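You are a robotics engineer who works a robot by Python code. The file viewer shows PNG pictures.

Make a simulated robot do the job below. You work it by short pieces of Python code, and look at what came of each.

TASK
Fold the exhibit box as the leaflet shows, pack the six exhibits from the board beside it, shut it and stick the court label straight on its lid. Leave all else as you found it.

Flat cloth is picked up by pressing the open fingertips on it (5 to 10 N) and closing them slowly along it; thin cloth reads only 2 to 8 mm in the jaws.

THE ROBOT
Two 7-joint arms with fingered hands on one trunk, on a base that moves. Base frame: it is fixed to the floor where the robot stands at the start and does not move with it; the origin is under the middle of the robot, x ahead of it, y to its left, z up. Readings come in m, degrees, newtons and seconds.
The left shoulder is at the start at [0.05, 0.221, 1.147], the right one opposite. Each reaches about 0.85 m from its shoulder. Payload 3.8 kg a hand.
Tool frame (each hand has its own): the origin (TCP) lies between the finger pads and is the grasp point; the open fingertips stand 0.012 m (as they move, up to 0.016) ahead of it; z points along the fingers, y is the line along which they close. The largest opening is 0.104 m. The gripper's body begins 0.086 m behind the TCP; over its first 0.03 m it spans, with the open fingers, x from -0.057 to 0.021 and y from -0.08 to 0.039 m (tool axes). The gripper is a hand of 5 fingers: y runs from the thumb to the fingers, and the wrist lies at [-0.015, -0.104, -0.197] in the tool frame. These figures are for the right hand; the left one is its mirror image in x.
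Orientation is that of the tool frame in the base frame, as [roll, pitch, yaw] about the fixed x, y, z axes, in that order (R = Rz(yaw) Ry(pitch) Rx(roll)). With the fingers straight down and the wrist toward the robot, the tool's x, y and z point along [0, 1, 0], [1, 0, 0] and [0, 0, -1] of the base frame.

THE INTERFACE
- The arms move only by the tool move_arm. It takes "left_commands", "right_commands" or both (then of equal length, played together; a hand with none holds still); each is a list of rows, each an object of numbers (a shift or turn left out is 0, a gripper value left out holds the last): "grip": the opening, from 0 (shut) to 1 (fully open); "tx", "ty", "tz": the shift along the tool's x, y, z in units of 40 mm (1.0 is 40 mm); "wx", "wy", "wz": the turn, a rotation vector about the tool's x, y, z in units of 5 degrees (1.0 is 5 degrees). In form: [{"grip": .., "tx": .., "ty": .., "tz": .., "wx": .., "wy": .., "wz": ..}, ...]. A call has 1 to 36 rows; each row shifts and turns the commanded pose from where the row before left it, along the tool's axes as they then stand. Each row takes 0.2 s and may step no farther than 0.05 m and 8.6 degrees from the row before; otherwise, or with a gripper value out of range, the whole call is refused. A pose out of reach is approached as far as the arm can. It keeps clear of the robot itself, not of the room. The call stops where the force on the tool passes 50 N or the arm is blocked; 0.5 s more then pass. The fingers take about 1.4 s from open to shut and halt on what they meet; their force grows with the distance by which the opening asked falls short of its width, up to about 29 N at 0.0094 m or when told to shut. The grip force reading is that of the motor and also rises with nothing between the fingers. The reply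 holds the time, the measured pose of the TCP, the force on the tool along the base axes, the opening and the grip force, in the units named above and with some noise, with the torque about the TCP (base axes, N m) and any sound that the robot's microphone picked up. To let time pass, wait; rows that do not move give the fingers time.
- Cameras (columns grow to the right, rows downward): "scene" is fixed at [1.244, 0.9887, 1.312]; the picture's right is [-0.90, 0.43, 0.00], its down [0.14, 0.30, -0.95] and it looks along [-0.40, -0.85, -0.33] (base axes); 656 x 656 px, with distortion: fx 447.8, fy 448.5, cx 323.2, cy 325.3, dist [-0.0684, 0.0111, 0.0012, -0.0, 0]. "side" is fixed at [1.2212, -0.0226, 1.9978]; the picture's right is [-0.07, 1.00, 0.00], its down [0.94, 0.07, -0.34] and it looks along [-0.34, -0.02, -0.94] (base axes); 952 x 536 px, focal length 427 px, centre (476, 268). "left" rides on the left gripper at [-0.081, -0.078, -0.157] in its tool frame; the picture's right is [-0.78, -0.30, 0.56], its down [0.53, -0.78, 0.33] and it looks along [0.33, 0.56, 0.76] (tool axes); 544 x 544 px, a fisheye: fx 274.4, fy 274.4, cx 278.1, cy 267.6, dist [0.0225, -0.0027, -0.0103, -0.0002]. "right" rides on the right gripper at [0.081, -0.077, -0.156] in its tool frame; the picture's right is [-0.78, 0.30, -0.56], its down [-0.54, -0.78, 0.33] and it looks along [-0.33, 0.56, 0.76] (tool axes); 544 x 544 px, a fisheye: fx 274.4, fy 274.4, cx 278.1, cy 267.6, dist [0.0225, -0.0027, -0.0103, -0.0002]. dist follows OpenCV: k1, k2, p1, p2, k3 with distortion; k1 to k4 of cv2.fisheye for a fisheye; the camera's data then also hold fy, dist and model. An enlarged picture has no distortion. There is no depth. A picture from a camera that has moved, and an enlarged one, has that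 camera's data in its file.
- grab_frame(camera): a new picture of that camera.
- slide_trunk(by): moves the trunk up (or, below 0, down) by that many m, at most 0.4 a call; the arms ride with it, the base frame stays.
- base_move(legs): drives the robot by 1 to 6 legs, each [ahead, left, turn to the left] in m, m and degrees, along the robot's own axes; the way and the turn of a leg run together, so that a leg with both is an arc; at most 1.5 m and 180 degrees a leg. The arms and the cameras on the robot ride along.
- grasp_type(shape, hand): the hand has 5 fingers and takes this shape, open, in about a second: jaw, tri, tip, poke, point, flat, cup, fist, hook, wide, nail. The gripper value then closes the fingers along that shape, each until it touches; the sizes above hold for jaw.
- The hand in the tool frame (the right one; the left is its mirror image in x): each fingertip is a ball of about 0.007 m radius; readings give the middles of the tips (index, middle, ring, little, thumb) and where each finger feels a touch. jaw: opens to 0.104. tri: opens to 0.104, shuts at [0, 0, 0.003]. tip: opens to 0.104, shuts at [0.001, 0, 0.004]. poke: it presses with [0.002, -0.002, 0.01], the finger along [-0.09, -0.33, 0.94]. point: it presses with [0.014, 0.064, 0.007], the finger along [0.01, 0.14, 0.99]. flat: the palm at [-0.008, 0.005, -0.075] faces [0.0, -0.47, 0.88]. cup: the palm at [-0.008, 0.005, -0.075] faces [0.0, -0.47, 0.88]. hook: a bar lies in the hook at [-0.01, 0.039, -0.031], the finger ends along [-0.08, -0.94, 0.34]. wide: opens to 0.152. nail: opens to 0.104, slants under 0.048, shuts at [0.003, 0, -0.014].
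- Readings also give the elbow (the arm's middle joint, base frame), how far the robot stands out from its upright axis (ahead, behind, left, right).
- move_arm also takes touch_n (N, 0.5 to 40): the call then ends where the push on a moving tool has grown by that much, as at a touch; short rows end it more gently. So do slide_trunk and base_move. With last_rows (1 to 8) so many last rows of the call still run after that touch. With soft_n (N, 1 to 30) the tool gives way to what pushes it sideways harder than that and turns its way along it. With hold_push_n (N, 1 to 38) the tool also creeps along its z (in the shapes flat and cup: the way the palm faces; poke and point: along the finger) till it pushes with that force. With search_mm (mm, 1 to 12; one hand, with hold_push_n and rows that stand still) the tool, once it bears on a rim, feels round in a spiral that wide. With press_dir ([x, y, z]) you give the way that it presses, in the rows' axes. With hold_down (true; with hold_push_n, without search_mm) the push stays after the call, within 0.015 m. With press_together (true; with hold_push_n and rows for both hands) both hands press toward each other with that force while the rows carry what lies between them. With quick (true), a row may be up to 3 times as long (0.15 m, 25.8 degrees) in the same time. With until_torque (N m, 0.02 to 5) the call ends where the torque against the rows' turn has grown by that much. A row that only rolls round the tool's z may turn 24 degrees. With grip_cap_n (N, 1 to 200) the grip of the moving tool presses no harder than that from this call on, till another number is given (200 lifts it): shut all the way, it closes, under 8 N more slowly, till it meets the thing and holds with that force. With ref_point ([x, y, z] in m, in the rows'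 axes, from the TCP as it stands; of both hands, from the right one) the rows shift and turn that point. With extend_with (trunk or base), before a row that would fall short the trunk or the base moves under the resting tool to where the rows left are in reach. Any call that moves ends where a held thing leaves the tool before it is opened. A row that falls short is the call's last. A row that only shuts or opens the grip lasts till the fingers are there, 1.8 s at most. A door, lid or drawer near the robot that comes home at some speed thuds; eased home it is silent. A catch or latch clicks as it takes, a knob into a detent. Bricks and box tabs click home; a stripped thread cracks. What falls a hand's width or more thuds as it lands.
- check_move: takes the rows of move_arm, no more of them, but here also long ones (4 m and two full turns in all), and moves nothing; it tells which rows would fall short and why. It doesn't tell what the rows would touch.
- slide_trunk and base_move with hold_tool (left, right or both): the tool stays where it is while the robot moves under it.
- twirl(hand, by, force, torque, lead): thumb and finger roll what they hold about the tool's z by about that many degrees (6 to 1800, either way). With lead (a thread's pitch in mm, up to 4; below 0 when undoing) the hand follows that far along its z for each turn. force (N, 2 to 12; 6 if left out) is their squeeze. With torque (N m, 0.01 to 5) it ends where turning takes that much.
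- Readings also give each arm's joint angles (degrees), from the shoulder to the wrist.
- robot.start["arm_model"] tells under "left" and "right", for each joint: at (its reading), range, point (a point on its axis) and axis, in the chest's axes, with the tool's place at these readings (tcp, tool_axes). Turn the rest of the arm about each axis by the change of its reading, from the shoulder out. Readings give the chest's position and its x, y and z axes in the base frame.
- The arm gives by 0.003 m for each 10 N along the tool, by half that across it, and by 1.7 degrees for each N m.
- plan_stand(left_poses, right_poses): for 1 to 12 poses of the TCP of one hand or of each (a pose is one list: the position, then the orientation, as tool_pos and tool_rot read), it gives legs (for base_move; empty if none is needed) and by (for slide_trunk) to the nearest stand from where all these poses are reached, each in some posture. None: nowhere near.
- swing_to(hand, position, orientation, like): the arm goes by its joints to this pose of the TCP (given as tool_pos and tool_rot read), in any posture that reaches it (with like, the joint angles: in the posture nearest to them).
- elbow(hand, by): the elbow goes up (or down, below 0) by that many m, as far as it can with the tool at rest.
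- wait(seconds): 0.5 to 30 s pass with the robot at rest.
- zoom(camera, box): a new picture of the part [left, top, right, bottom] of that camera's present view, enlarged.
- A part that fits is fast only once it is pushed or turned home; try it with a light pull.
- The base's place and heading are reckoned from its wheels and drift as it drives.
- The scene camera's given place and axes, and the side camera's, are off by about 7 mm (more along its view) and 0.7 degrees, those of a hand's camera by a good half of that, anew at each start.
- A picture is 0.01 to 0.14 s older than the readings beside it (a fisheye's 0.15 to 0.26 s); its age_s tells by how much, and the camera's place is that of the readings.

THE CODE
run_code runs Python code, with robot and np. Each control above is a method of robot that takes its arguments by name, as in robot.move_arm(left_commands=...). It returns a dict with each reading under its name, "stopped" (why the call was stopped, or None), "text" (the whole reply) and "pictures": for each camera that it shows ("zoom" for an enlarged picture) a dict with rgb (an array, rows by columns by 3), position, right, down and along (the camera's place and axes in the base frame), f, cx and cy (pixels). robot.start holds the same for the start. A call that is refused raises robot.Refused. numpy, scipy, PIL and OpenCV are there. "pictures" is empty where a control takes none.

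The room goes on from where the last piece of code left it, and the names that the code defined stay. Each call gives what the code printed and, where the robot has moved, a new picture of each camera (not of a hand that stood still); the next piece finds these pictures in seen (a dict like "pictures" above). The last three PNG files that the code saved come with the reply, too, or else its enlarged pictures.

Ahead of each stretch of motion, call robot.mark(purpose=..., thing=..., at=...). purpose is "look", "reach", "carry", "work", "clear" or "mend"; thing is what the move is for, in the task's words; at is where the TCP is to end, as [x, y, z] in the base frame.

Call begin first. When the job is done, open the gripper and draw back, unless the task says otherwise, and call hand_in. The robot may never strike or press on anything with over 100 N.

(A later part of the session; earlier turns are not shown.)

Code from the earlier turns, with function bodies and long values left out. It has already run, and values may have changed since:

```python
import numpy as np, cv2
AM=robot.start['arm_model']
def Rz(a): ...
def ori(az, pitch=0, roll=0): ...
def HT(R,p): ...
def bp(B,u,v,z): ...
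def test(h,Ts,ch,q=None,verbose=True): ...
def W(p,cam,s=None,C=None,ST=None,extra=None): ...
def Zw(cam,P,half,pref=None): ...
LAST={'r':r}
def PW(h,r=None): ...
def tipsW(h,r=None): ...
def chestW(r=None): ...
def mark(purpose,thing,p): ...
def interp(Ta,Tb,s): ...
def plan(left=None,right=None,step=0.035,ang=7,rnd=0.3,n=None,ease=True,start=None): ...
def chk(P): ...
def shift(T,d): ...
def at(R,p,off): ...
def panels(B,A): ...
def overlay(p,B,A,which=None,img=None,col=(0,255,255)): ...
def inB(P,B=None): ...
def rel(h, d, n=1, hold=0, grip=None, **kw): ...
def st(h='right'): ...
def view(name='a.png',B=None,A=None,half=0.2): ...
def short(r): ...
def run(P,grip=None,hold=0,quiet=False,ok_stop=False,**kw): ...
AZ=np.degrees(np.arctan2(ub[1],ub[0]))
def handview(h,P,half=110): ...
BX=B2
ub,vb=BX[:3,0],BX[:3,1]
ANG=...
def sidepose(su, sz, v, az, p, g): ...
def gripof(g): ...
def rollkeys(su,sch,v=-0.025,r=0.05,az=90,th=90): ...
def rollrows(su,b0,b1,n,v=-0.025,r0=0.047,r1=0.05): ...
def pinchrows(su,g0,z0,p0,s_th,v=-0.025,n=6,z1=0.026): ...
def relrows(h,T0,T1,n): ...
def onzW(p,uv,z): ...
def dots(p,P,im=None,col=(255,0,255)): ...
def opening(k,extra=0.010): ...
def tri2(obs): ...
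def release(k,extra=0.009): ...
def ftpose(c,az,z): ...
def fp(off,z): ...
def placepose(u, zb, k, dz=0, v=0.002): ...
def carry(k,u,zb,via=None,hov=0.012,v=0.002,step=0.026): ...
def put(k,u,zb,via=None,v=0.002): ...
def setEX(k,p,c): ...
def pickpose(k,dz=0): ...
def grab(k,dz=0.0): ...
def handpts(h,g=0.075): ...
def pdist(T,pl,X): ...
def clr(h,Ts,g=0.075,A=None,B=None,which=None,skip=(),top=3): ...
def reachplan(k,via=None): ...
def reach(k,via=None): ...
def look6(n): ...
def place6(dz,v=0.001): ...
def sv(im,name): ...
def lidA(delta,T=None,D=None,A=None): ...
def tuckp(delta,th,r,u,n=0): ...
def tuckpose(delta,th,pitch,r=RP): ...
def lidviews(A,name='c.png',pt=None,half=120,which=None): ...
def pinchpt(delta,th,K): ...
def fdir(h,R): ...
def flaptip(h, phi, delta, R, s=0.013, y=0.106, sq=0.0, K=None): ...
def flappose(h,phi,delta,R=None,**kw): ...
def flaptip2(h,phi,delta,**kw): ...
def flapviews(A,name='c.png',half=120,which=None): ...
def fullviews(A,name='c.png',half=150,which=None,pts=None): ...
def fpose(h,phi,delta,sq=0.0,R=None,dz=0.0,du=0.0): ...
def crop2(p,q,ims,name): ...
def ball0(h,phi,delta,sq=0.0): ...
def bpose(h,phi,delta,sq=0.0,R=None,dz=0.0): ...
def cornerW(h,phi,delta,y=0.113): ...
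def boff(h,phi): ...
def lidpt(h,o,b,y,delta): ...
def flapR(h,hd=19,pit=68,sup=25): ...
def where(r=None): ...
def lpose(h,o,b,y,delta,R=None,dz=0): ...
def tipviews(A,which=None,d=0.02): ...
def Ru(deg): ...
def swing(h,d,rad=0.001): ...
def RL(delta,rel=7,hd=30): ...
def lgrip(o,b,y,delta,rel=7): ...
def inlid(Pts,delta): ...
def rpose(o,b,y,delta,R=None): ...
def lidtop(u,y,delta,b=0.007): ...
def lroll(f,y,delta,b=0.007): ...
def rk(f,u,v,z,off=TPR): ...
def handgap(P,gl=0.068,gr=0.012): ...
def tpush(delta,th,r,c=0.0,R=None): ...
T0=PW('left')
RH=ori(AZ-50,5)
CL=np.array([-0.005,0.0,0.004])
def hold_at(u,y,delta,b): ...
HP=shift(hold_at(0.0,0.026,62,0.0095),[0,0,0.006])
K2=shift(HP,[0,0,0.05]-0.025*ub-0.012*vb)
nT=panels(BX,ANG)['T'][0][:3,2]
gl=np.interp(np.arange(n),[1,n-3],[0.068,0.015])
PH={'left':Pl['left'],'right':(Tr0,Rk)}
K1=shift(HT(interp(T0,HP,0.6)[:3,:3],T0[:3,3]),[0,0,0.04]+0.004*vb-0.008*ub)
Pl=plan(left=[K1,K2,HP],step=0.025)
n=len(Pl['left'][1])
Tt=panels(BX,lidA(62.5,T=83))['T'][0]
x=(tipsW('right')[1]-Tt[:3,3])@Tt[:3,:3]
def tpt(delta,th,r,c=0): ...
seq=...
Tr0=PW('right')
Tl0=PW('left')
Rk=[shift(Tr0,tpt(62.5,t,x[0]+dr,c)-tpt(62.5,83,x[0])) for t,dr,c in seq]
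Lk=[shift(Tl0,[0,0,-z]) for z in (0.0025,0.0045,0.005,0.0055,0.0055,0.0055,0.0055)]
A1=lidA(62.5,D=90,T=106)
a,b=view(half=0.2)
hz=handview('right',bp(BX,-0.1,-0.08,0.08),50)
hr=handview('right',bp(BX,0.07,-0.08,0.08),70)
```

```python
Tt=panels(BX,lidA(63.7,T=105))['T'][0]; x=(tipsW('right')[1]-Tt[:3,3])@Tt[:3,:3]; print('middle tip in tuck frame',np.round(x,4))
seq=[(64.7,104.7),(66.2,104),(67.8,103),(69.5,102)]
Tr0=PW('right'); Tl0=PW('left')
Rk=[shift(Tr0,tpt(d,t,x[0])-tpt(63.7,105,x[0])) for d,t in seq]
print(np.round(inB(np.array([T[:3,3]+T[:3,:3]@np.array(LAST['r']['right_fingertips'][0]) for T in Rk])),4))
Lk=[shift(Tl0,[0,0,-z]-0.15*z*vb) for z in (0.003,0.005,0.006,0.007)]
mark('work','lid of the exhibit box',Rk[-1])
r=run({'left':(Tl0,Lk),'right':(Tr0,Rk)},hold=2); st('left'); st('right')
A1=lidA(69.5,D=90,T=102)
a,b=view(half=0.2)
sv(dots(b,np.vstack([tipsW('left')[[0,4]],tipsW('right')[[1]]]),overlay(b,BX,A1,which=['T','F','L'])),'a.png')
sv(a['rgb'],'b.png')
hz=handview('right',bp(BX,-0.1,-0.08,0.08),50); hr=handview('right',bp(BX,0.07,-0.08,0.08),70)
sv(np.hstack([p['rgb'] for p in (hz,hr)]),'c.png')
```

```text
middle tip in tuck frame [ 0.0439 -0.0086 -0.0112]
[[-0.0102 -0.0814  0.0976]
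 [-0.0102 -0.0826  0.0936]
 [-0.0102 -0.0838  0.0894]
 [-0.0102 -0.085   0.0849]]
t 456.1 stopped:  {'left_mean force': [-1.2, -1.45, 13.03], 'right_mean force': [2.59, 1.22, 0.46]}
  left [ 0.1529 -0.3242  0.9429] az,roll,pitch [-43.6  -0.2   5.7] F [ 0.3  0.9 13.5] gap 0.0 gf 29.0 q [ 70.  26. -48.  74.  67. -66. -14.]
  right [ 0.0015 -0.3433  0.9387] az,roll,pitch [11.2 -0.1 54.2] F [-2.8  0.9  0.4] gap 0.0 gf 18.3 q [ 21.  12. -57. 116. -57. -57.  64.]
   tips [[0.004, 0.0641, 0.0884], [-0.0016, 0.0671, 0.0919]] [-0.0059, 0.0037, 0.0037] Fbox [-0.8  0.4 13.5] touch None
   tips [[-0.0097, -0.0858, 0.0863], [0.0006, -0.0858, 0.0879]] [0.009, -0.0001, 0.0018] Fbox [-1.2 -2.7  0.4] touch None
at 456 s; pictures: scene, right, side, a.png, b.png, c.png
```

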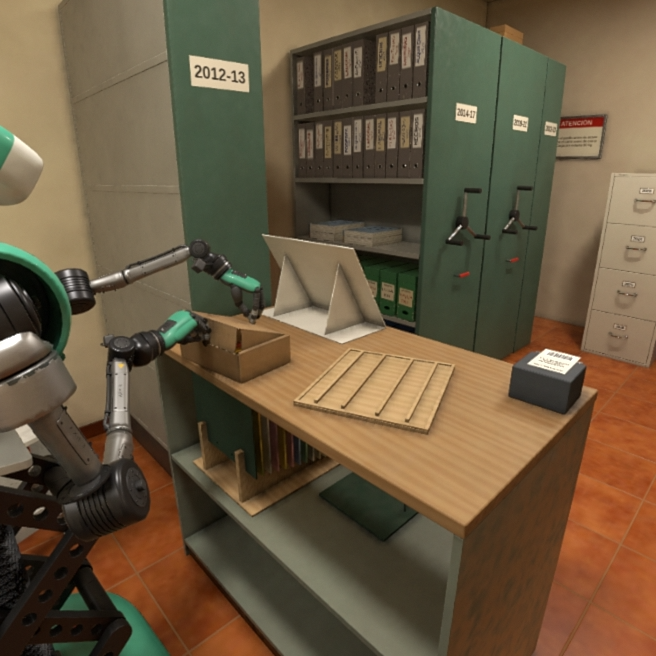

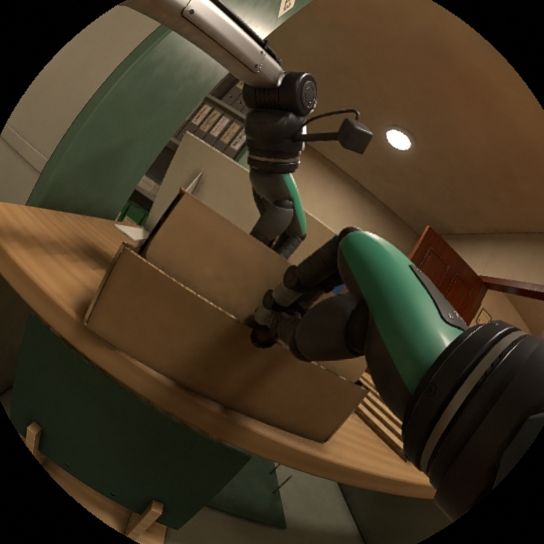

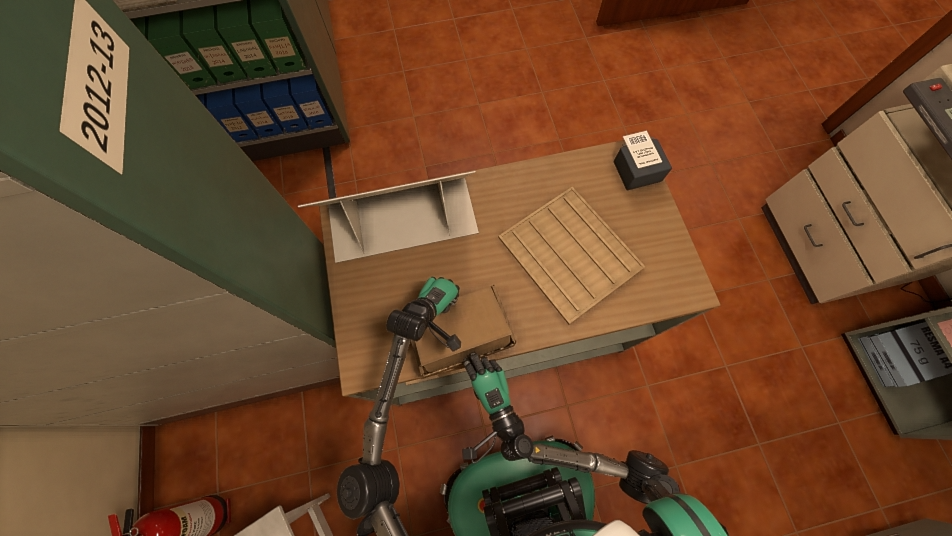

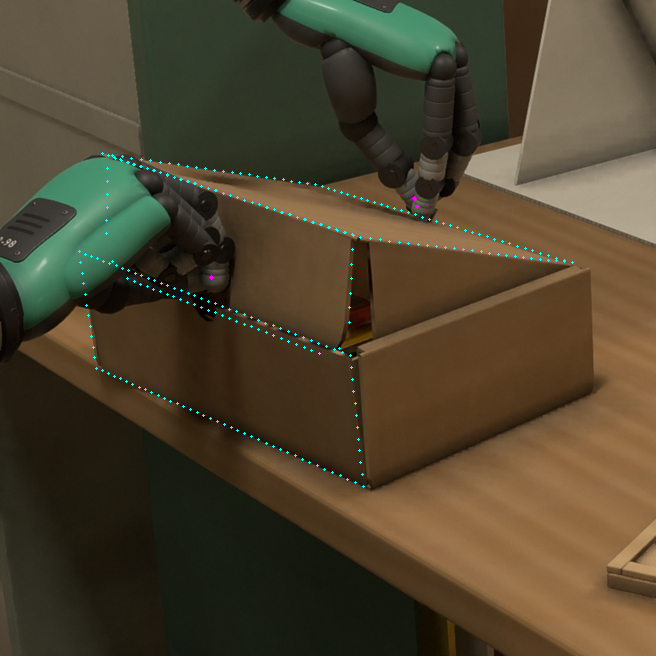

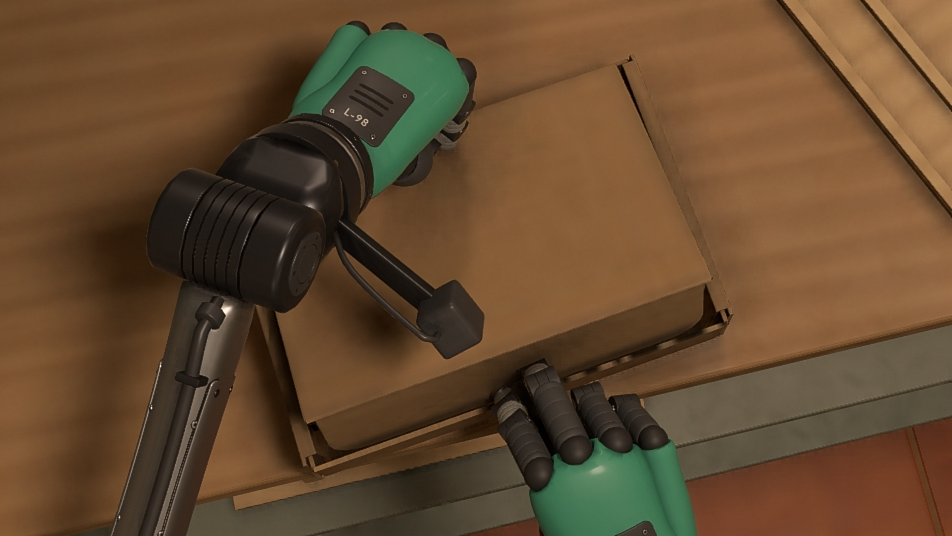

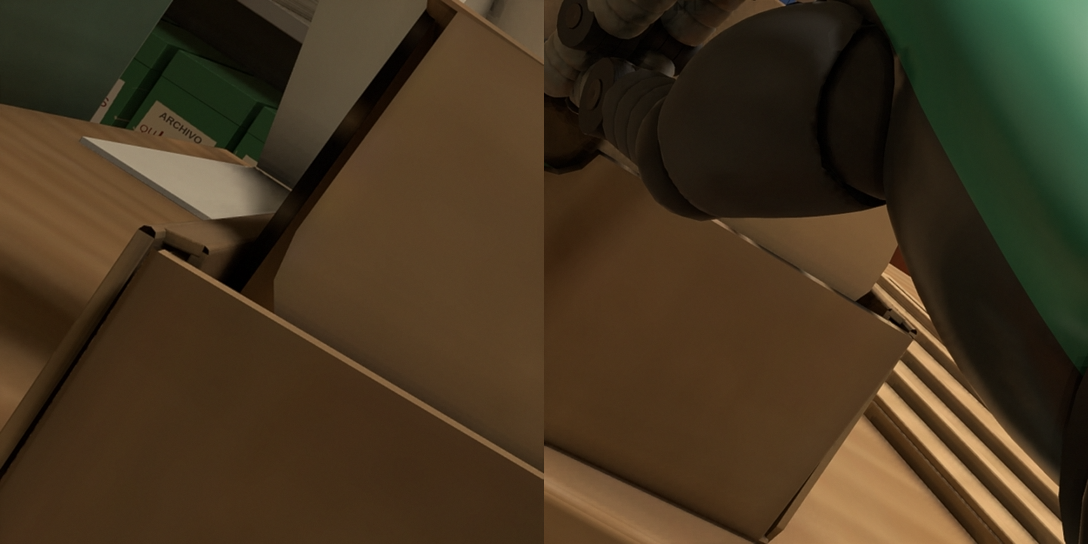

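```python
Tr0=PW('right'); RP_=ori(AZ+10,35); TIPR=np.array([0.0,0.001,0.003])
def prs(delta,b=0.0095): return at(RP_,lidtop(0.075,0.132,delta,b),TIPR)
k1=shift(Tr0,-0.014*vb+[0,0,0.012]); k2=HT(interp(Tr0,prs(70),0.6)[:3,:3],bp(BX,0.045,-0.098,0.156)); k3=prs(69,0.022)
Pr=plan(right=[k1,k2,k3,prs(70),prs(76),prs(82),prs(87)],step=0.02,rnd=0.3)
n=len(Pr['right'][1]); print(n)
print(np.round(inB(np.array([T[:3,3] for T in Pr['right'][1]])),3))
clr('right',Pr['right'][1][:7],g=0.012,A=lidA(69.5,D=90,T=97),top=3)
print(handgap({'left':(None,[PW('left')]*n),'right':Pr['right']},gl=0.015)); chk(Pr)
```

```text
12
[[ 0.    -0.094  0.095]
 [ 0.009 -0.099  0.11 ]
 [ 0.019 -0.099  0.124]
 [ 0.031 -0.097  0.137]
 [ 0.044 -0.088  0.146]
 [ 0.055 -0.076  0.151]
 [ 0.064 -0.06   0.148]
 [ 0.072 -0.045  0.143]
 [ 0.075 -0.042  0.129]
 [ 0.075 -0.048  0.112]
 [ 0.075 -0.051  0.099]
 [ 0.075 -0.053  0.092]]
right clear: [(('ttip', 'L'), 0.003, 6), (('ttip', 'T'), 0.003, 6), (('mtip', 'T'), 0.004, 0)]
(0.055, 'cam', 'ipip')
right: every row is in reach
right fingertips at the last pose, as now bent (base frame): [[0.982, -0.013, 0.94], [0.972, 0.003, 0.942], [1.002, 0.038, 0.994], [1.0, 0.051, 0.997], [0.978, -0.003, 0.943]]
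at 456 s; pictures: scene, side
```

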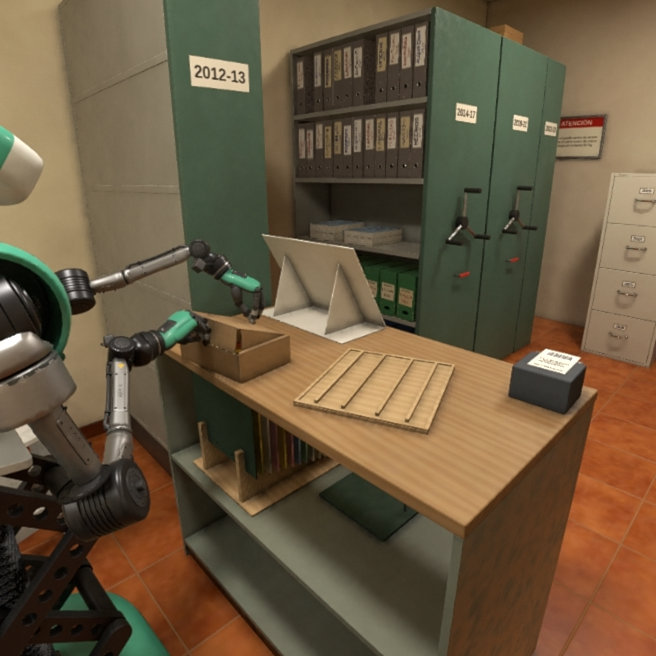

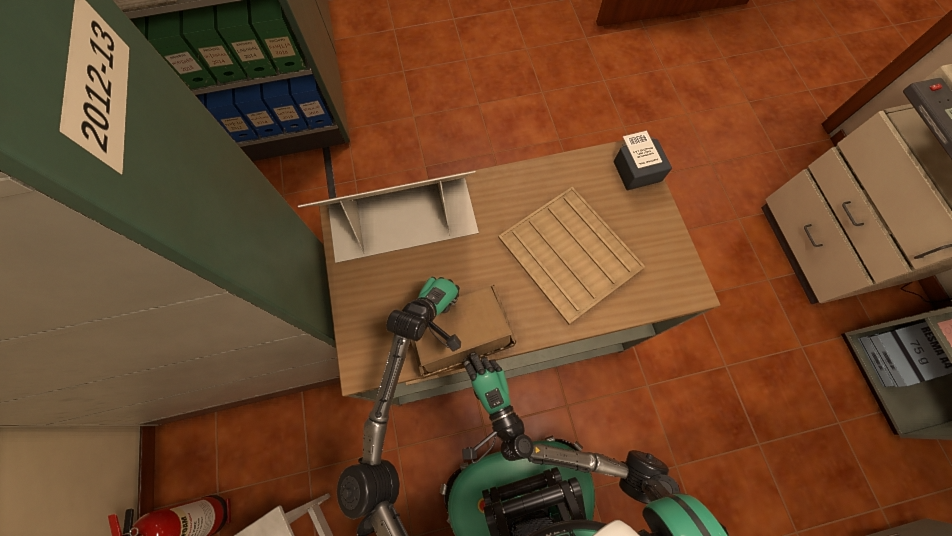

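```python
k2=shift(k2,[0,0,0.006]); k3=prs(69,0.026)
Pr=plan(right=[k1,k2,k3,prs(70),prs(76),prs(82),prs(87)],step=0.02,rnd=0.3)
mark('work','lid of the exhibit box',prs(90))
r=run(Pr); st('right'); st('left')
r=rel('right',[0,0,-0.016],n=4,touch_n=6); st('right'); st('left')
A1=lidA(90,D=90,T=90)
a,b=view(half=0.2)
sv(dots(b,np.vstack([tipsW('left')[[0,4]],tipsW('right')[[1]]]),overlay(b,BX,A1,which=['L'])),'a.png')
sv(a['rgb'],'b.png')
```

```text
t 459.9 stopped:  {}
  right [ 0.0463 -0.4166  0.9415] az,roll,pitch [16.4  0.2 35.1] F [ 0.4  0.6 -0.6] gap 0.0 gf 15.1 q [ 27.  19. -40. 122. -12. -63.  38.]
   tips [[0.0673, -0.0474, 0.0895], [0.0773, -0.0499, 0.089]] [0.0092, 0.0032, 0.0032] Fbox [-0.6  0.4 -0.6] touch None
   tips [[0.0053, 0.0625, 0.0825], [-0.0015, 0.0663, 0.087]] [-0.0072, 0.0041, 0.0048] Fbox [ 0.  -1.7  6.9] touch None
t 461.6 stopped: stopped in row 4 (right hand): the force on the tool changed by as much as was asked; the  {}
  right [ 0.0471 -0.4123  0.9313] az,roll,pitch [16.7  0.3 35.4] F [-0.4 -0.   2.3] gap 0.0 gf 12.8 q [ 26.  19. -40. 121. -13. -60.  39.]
   tips [[0.0631, -0.0461, 0.0794], [0.0723, -0.0481, 0.0806]] [0.0092, 0.0032, 0.0032] Fbox [-0.  -0.4  2.3] touch None
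   tips [[0.0041, 0.063, 0.0815], [-0.0027, 0.0667, 0.086]] [-0.0072, 0.0041, 0.0048] Fbox [-0.8 -0.9  1. ] touch None
at 462 s; pictures: scene, right, left, side, a.png, b.png
```

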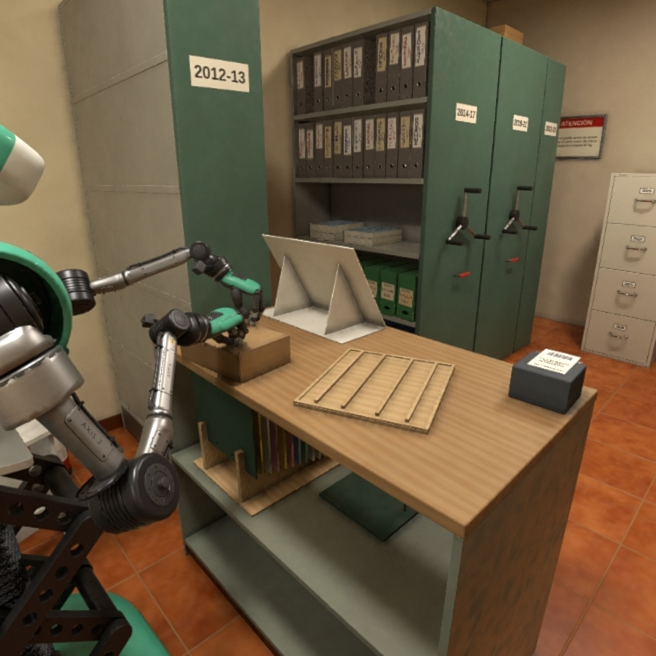

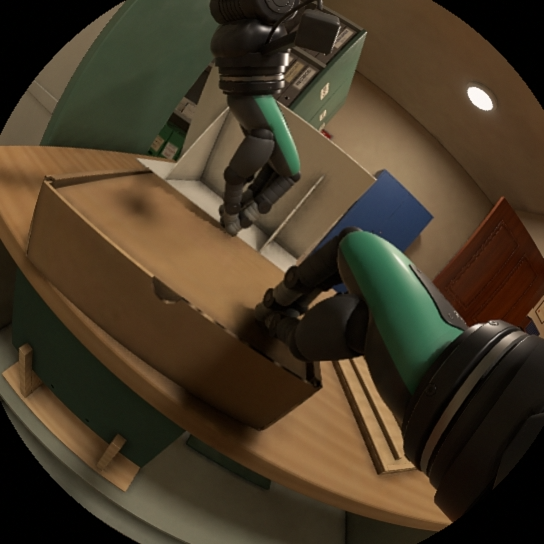

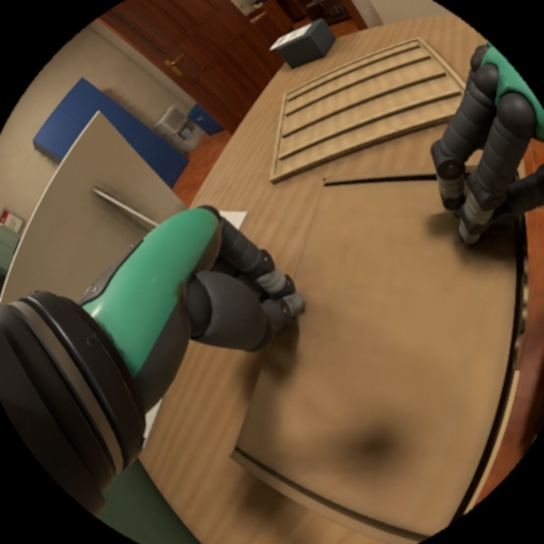

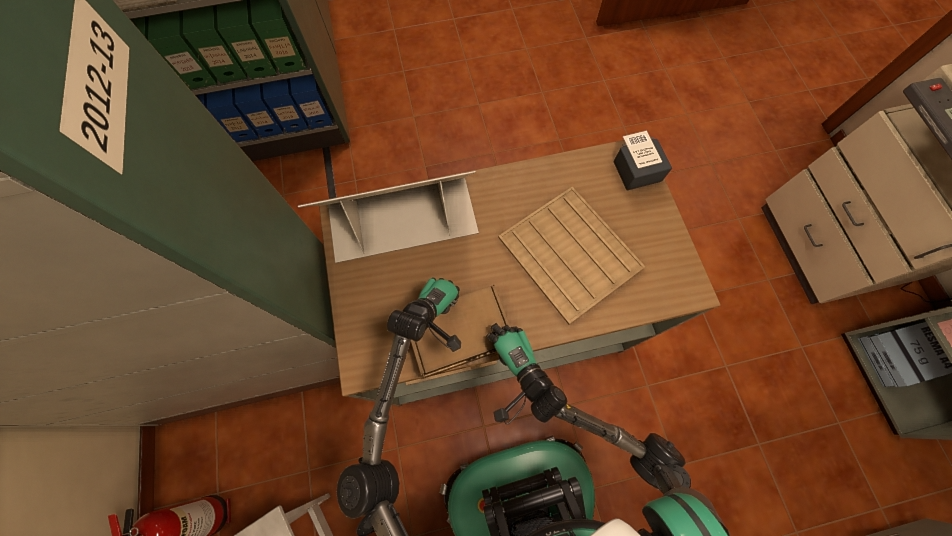

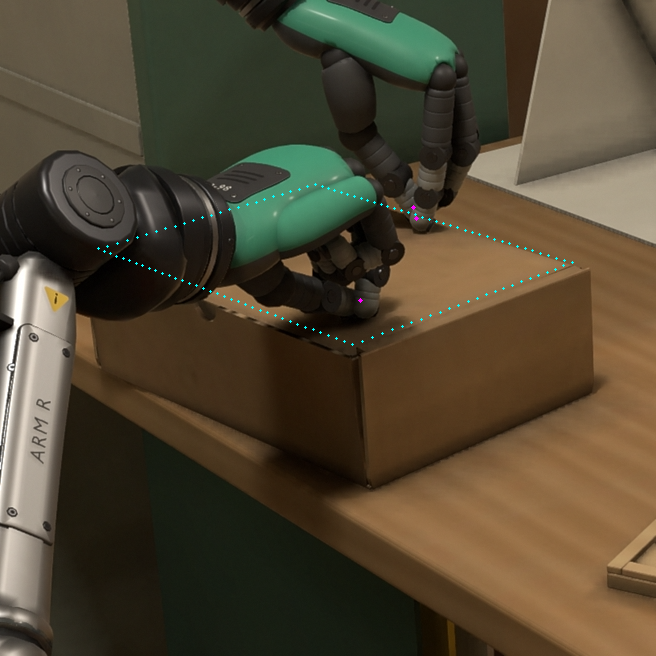

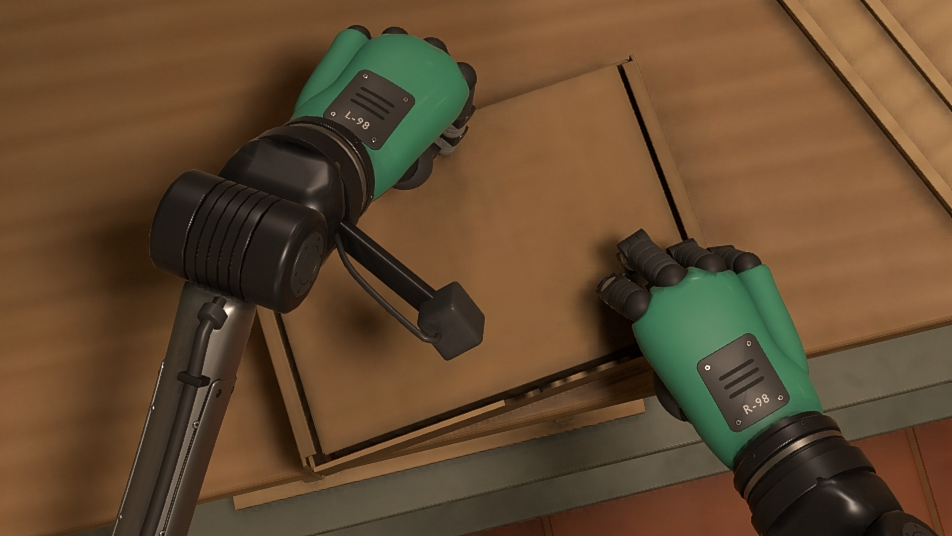

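```python
PL0=np.array([0.50,-0.975,0.93])
la=W(Zw('side',PL0,42),'side'); lb=W(Zw('scene',PL0,52),'scene')
sv(la['rgb'],'a.png'); sv(lb['rgb'],'b.png')
import os; print([f for f in os.listdir('.') if f.endswith('.png')])
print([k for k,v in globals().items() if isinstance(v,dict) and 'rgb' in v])
print(la['position'],lb['position'])
```

```text
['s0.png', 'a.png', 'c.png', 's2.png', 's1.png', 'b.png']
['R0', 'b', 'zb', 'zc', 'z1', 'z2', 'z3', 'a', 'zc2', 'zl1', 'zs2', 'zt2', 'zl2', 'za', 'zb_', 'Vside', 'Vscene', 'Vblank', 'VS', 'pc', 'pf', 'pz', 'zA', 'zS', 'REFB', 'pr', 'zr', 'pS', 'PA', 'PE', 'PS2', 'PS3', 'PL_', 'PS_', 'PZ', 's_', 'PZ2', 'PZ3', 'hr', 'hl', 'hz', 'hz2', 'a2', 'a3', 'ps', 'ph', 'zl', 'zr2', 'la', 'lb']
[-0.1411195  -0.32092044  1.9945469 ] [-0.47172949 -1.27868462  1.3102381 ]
at 462 s; pictures: a.png, b.png
```

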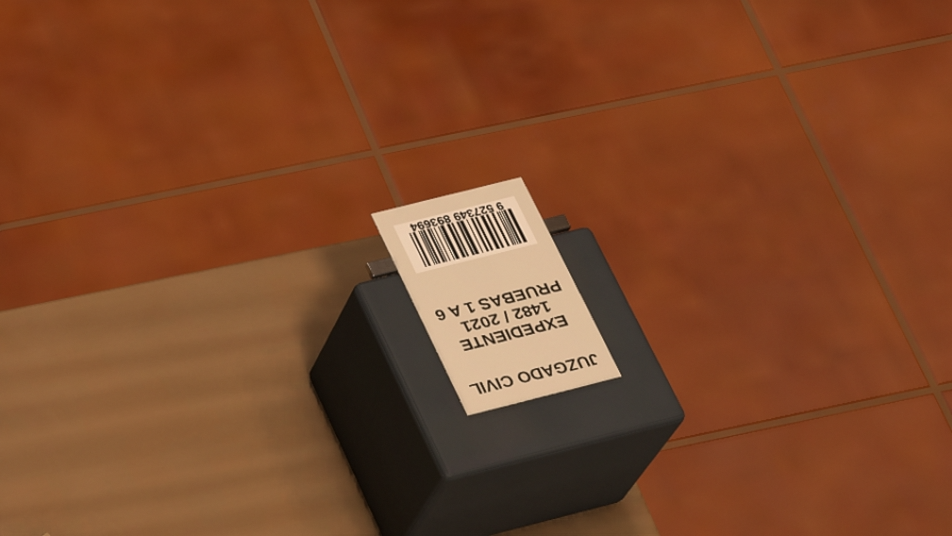

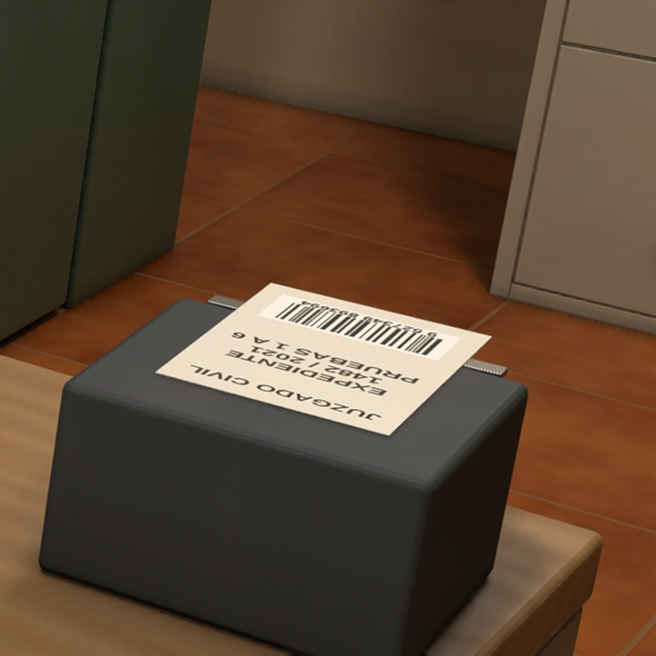

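```python
LC={}
for n_,(u1,u2) in {'free +Y':((371,214),(272,283)),'free -Y':((521,177),(491,335)),'top +Y':((468,415),(156,374)),'top -Y':((621,377),(389,435)),
 'bar +Y':((366,263),(215,294)),'bar -Y':((565,214),(507,371)),'disp near +Y':((444,478),(66,384)),'disp near -Y':((684,415),(428,491)),'disp far +Y':((356,285),(180,301)),'disp far -Y':((590,229),(527,386))}.items():
    X,res=tri2([(la,u1),(lb,u2)]); LC[n_]=X; print(n_,np.round(X,4),res)
print('width',np.linalg.norm(LC['free +Y']-LC['free -Y']),np.linalg.norm(LC['top +Y']-LC['top -Y']),'length',np.linalg.norm(LC['free +Y']-LC['top +Y']),np.linalg.norm(LC['free -Y']-LC['top -Y']))
d=(LC['free +Y']+LC['free -Y']-LC['top +Y']-LC['top -Y'])/2; print('long axis az',np.degrees(np.arctan2(d[1],d[0])),'rise',d[2])
for k in ['R0','zb','zc','z1','z2','z3','zc2','zl1','zs2','zt2','za','zb_']:
    p=globals()[k]; print(k,p['rgb'].shape,np.round(p['position'],2))
ims=[cv2.resize(globals()[k]['rgb'],(400,400)) for k in ['zb','zc','z1','z2','z3','zc2','zl1','zs2','zt2']]
sv(np.vstack([np.hstack(ims[i:i+3]) for i in (0,3,6)]),'c.png')
```

```text
free +Y [ 0.5459 -0.939   0.9256] [0.0, 0.0]
free -Y [ 0.5489 -1.0147  0.9264] [0.2, 0.2]
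top +Y [ 0.4317 -0.9445  0.9249] [0.3, 0.3]
top -Y [ 0.4347 -1.0202  0.9257] [0.1, 0.1]
bar +Y [ 0.5211 -0.9279  0.9248] [0.1, 0.1]
bar -Y [ 0.5255 -1.0283  0.9241] [0.7, 0.7]
disp near +Y [ 0.4047 -0.9242  0.9225] [0.5, 0.5]
disp near -Y [ 0.4102 -1.0421  0.9219] [0.9, 0.9]
disp far +Y [ 0.5113 -0.9197  0.9227] [0.5, 0.5]
disp far -Y [ 0.5154 -1.0374  0.924 ] [0.1, 0.1]
width 0.07576080048015787 0.0757610318558062 length 0.11436738991300874 0.11431166021237012
long axis az 2.728635903743019 rise 0.0006977324061282486
R0 (544, 544, 3) [ 0.38 -0.4   1.19]
zb (536, 952, 3) [-0.14 -0.32  1.99]
zc (656, 656, 3) [1.24 0.99 1.31]
z1 (656, 656, 3) [1.24 0.99 1.31]
z2 (656, 656, 3) [1.24 0.99 1.31]
z3 (544, 544, 3) [0.34 0.14 1.19]
zc2 (656, 656, 3) [1.24 0.99 1.31]
zl1 (544, 544, 3) [0.43 0.63 1.19]
zs2 (656, 656, 3) [1.24 0.99 1.31]
zt2 (536, 952, 3) [ 1.22 -0.02  2.  ]
za (536, 952, 3) [ 1.22 -0.02  2.  ]
zb_ (544, 544, 3) [1.05 0.5  1.19]
at 462 s; pictures: c.png
```

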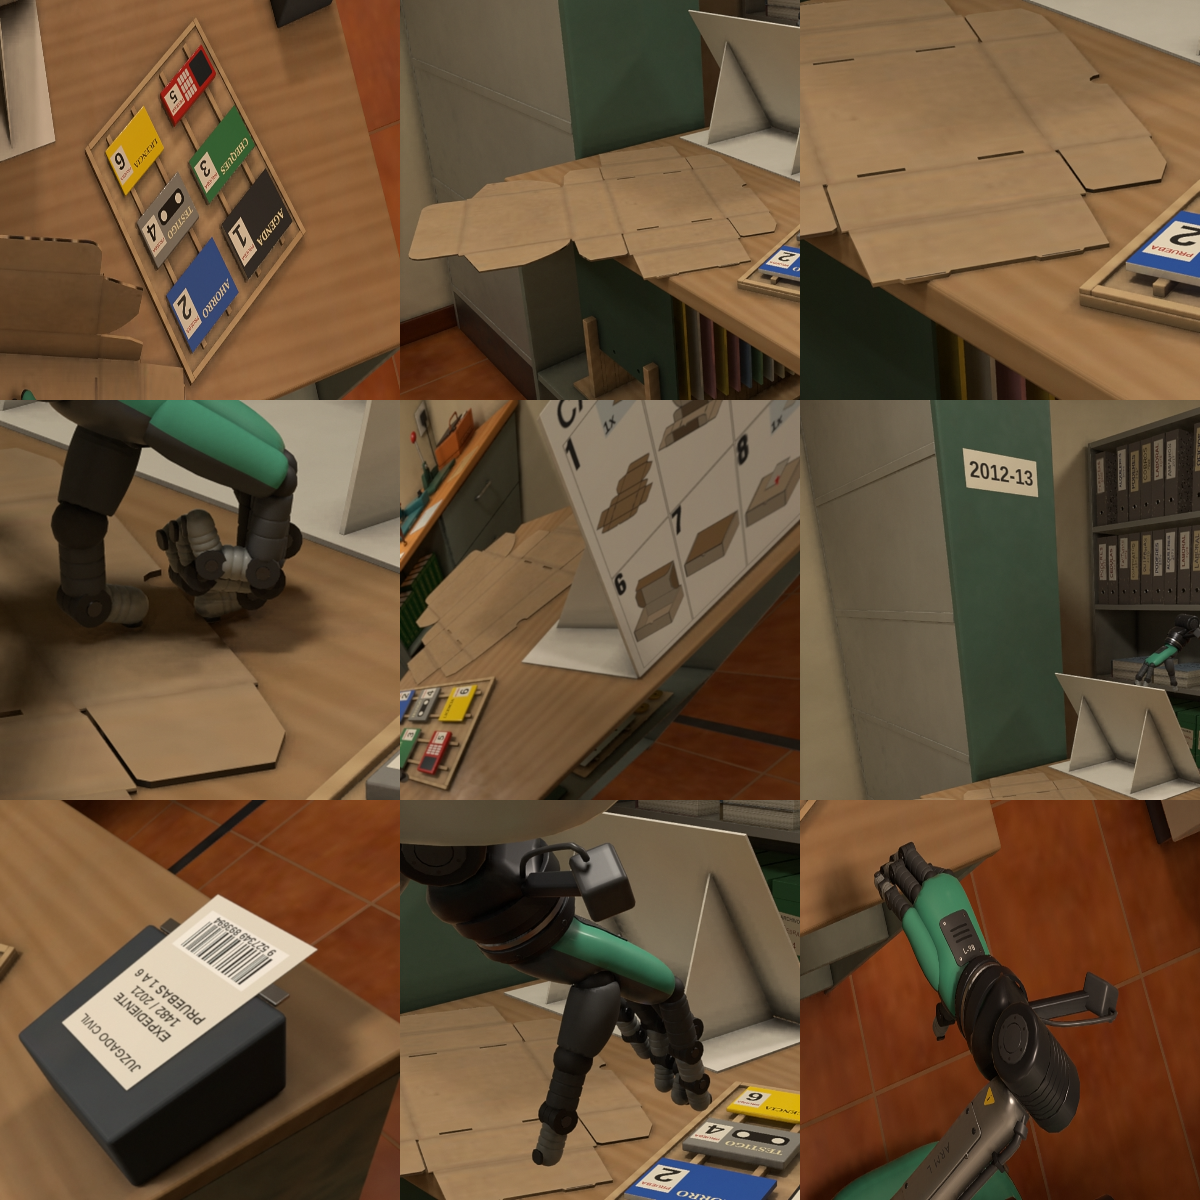

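```python
print({k:v for k,v in LAST['r'].items() if 'stands' in k or 'out' in k or 'trunk' in k})
ps=W(robot.grab_frame(camera='side')['pictures']['side'],'side')
for n_,uv in {'cab near corner':(812,303),'cab far corner':(762,206),'shelf corner a':(843,333),'shelf corner b':(897,438),'desk':(598,25),'desk2':(748,3),'cab2':(824,128),'ladder':(331,497)}.items():
    print(n_,np.round(onzW(ps,uv,0.0),2),'if z=0.7',np.round(onzW(ps,uv,0.7),2))
im=ps['rgb'].copy()
g=np.array([[x,y,0] for x in np.arange(-1,1.51,0.25) for y in np.arange(-2.25,0,0.25)]); im=dots(ps,g,im,(0,255,0))
im=dots(ps,np.array([[x,-1.5,0] for x in np.arange(-1,1.5,0.05)]+[[0,y,0] for y in np.arange(-2.25,-1,0.05)]),im)
sv(im,'a.png')
BW=lambda x,y,t:HT(Rz(t),[x,y,0])
CH=np.linalg.inv(BW(*where()))@chestW()
LAZ=2.73; LD=np.array([np.cos(np.radians(LAZ)),np.sin(np.radians(LAZ)),0]); LFREE=(LC['free +Y']+LC['free -Y'])/2
def pick(pitch=85,back=0,up=0,hd=0): return at(ori(180+LAZ+hd,pitch),LFREE-0.012*LD+back*LD+[0,0,up],[0,0,0.003])
print(np.round(AM['right']['range']))
lo,hi=np.array(AM['right']['range']).T
for (x,y,t) in [(0.25,-1.42,90),(0.35,-1.42,75),(0.35,-1.42,90),(0.45,-1.42,75),(0.45,-1.42,90),(0.55,-1.42,90),(0.55,-1.42,105),(0.45,-1.42,105)]:
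    o=test('right',[pick(70,0.08,0.06),pick(85,0.04),pick(85),pick(80,0.03,0.07)],BW(x,y,t)@CH,np.array([30,45,-60,100,-40,40,60.]),verbose=False)
    print((x,y,t),[round(e,3) for q,e,P_ in o],[int(np.minimum(q-lo,hi-q).min()) for q,e,P_ in o],np.round(o[2][0]),'el',np.round(o[2][2][3],2))
```

```text
{"right joints allow a turn about the tool's z of": [50.0, -260.0], 'trunk travel left (down, up)': [-0.229, 0.227], 'stands out': [0.707, 0.369, 0.409, 0.365]}
cab near corner [ 0.02 -2.03 -0.  ] if z=0.7 [-0.04 -1.43  0.7 ]
cab far corner [ 0.56 -2.04  0.  ] if z=0.7 [ 0.31 -1.43  0.7 ]
shelf corner a [-0.15 -2.1   0.  ] if z=0.7 [-0.15 -1.48  0.7 ]
shelf corner b [-0.62 -2.1   0.  ] if z=0.7 [-0.45 -1.47  0.7 ]
desk [ 1.97 -1.61  0.  ] if z=0.7 [ 1.23 -1.16  0.7 ]
desk2 [ 1.93 -2.61  0.  ] if z=0.7 [ 1.21 -1.81  0.7 ]
cab2 [ 0.94 -2.6   0.  ] if z=0.7 [ 0.56 -1.8   0.7 ]
ladder [-0.28  0.33  0.  ] if z=0.7 [-0.23  0.1   0.7 ]
[[ -66.  170.]
 [ -23.  147.]
 [-147.  147.]
 [   2.  144.]
 [-164.  164.]
 [-115.  115.]
 [-172.  172.]]
(0.25, -1.42, 90) [np.float64(0.0), np.float64(0.034), np.float64(0.0), np.float64(0.0)] [0, 0, 3, 8] [ 38.  45. -35.  49.  -5. 112.  78.] el [ 0.67 -1.24  0.97]
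(0.35, -1.42, 75) [np.float64(0.0), np.float64(0.0), np.float64(0.0), np.float64(0.0)] [13, 4, 12, 19] [ 50.  21. -46.  45. -15. 103.  77.] el [ 0.71 -1.26  0.96]
(0.35, -1.42, 90) [np.float64(0.0), np.float64(0.0), np.float64(0.0), np.float64(0.0)] [20, 13, 19, 25] [ 32.  43. -36.  67.  -7.  95.  73.] el [ 0.76 -1.26  0.96]
(0.45, -1.42, 75) [np.float64(0.0), np.float64(0.0), np.float64(0.0), np.float64(0.0)] [28, 20, 25, 32] [ 46.  17. -49.  56. -18.  90.  74.] el [ 0.79 -1.26  0.94]
(0.45, -1.42, 90) [np.float64(0.0), np.float64(0.0), np.float64(0.0), np.float64(0.0)] [35, 27, 32, 39] [ 31.  37. -40.  75. -10.  83.  69.] el [ 0.83 -1.25  0.94]
(0.55, -1.42, 90) [np.float64(0.0), np.float64(0.0), np.float64(0.0), np.float64(0.0)] [48, 38, 42, 50] [ 33.  27. -44.  76. -15.  73.  67.] el [ 0.89 -1.24  0.92]
(0.55, -1.42, 105) [np.float64(0.0), np.float64(0.0), np.float64(0.0), np.float64(0.0)] [39, 41, 45, 40] [ 19.  47. -37.  90.  -0.  69.  55.] el [ 0.93 -1.2   0.95]
(0.45, -1.42, 105) [np.float64(0.0), np.float64(0.0), np.float64(0.0), np.float64(0.0)] [33, 28, 33, 37] [ 13.  58. -33.  88.   7.  81.  55.] el [ 0.87 -1.22  0.99]
at 462 s; pictures: a.png
```

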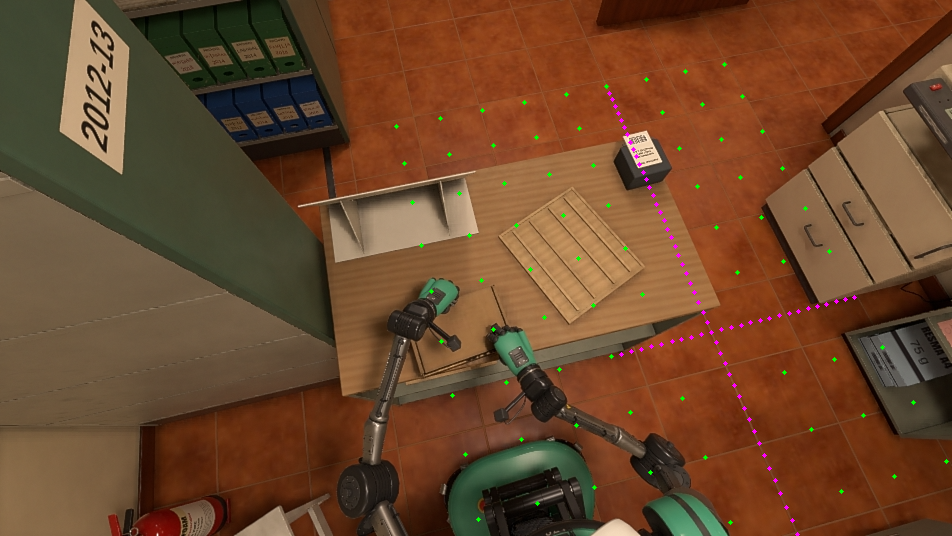

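```python
def inbase(R_az,pitch,ahead,left,z,roll=0):
    x,y,t=where(); p=(BW(x,y,t)@[ahead,left,z,1])[:3]; return HT(ori(t+R_az,pitch,roll),p)
TL=inbase(-42,18,0.56,0.14,1.07); TRv=inbase(38,48,0.50,-0.15,1.07)
Pm=plan(left=[shift(PW('left'),[0,0,0.05]),TL],right=[shift(PW('right'),[0,0,0.05]),TRv],step=0.035)
chk(Pm); print(handgap(Pm,gl=0.015))
mark('clear','lid of the exhibit box',TRv)
n=len(Pm['right'][1])
r=run(Pm,grip={'right':[None,None,0.3]+[None]*(n-3)}); print(r['stands out'])
a,b=view(half=0.17)
A1=lidA(90,D=90,T=90)
sv(b['rgb'],'a.png'); sv(a['rgb'],'b.png')
hz=handview('left',bp(BX,0,0,0.074),140); hr=handview('right',bp(BX,0,0,0.074),140)
sv(np.hstack([p['rgb'] for p in (hz,hr)]),'c.png')
```

```text
left: every row is in reach
left fingertips at the last pose, as now bent (base frame): [[1.0, -0.146, 1.067], [0.996, -0.162, 1.067], [0.986, -0.179, 1.071], [0.982, -0.193, 1.083], [1.001, -0.154, 1.07]]
right: every row is in reach
right fingertips at the last pose, as now bent (base frame): [[0.982, 0.131, 1.07], [0.967, 0.142, 1.072], [0.986, 0.196, 1.109], [0.979, 0.206, 1.112], [0.977, 0.14, 1.071]]
(0.085, 'cam', 'imcp')
t 464.0 stopped:  {}
  left [ 0.0603 -0.2621  1.0693] az,roll,pitch [-38.8   0.   18.2] F [ 1.1 -0.6 -0.1] gap 0.0 gf 29.4 q [ 62.  49. -32. 109.  73. -68.   2.]
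  right [ 0.016  -0.5556  1.0704] az,roll,pitch [40.9 -0.1 47.6] F [-0.5  0.8 -0.1] gap 0.0318 gf 0.1 q [ 13.  69.  -5. 133.  61. -21.  14.]
[0.609, 0.369, 0.511, 0.571]
at 464 s; pictures: scene, right, left, side, a.png, b.png, c.png
```

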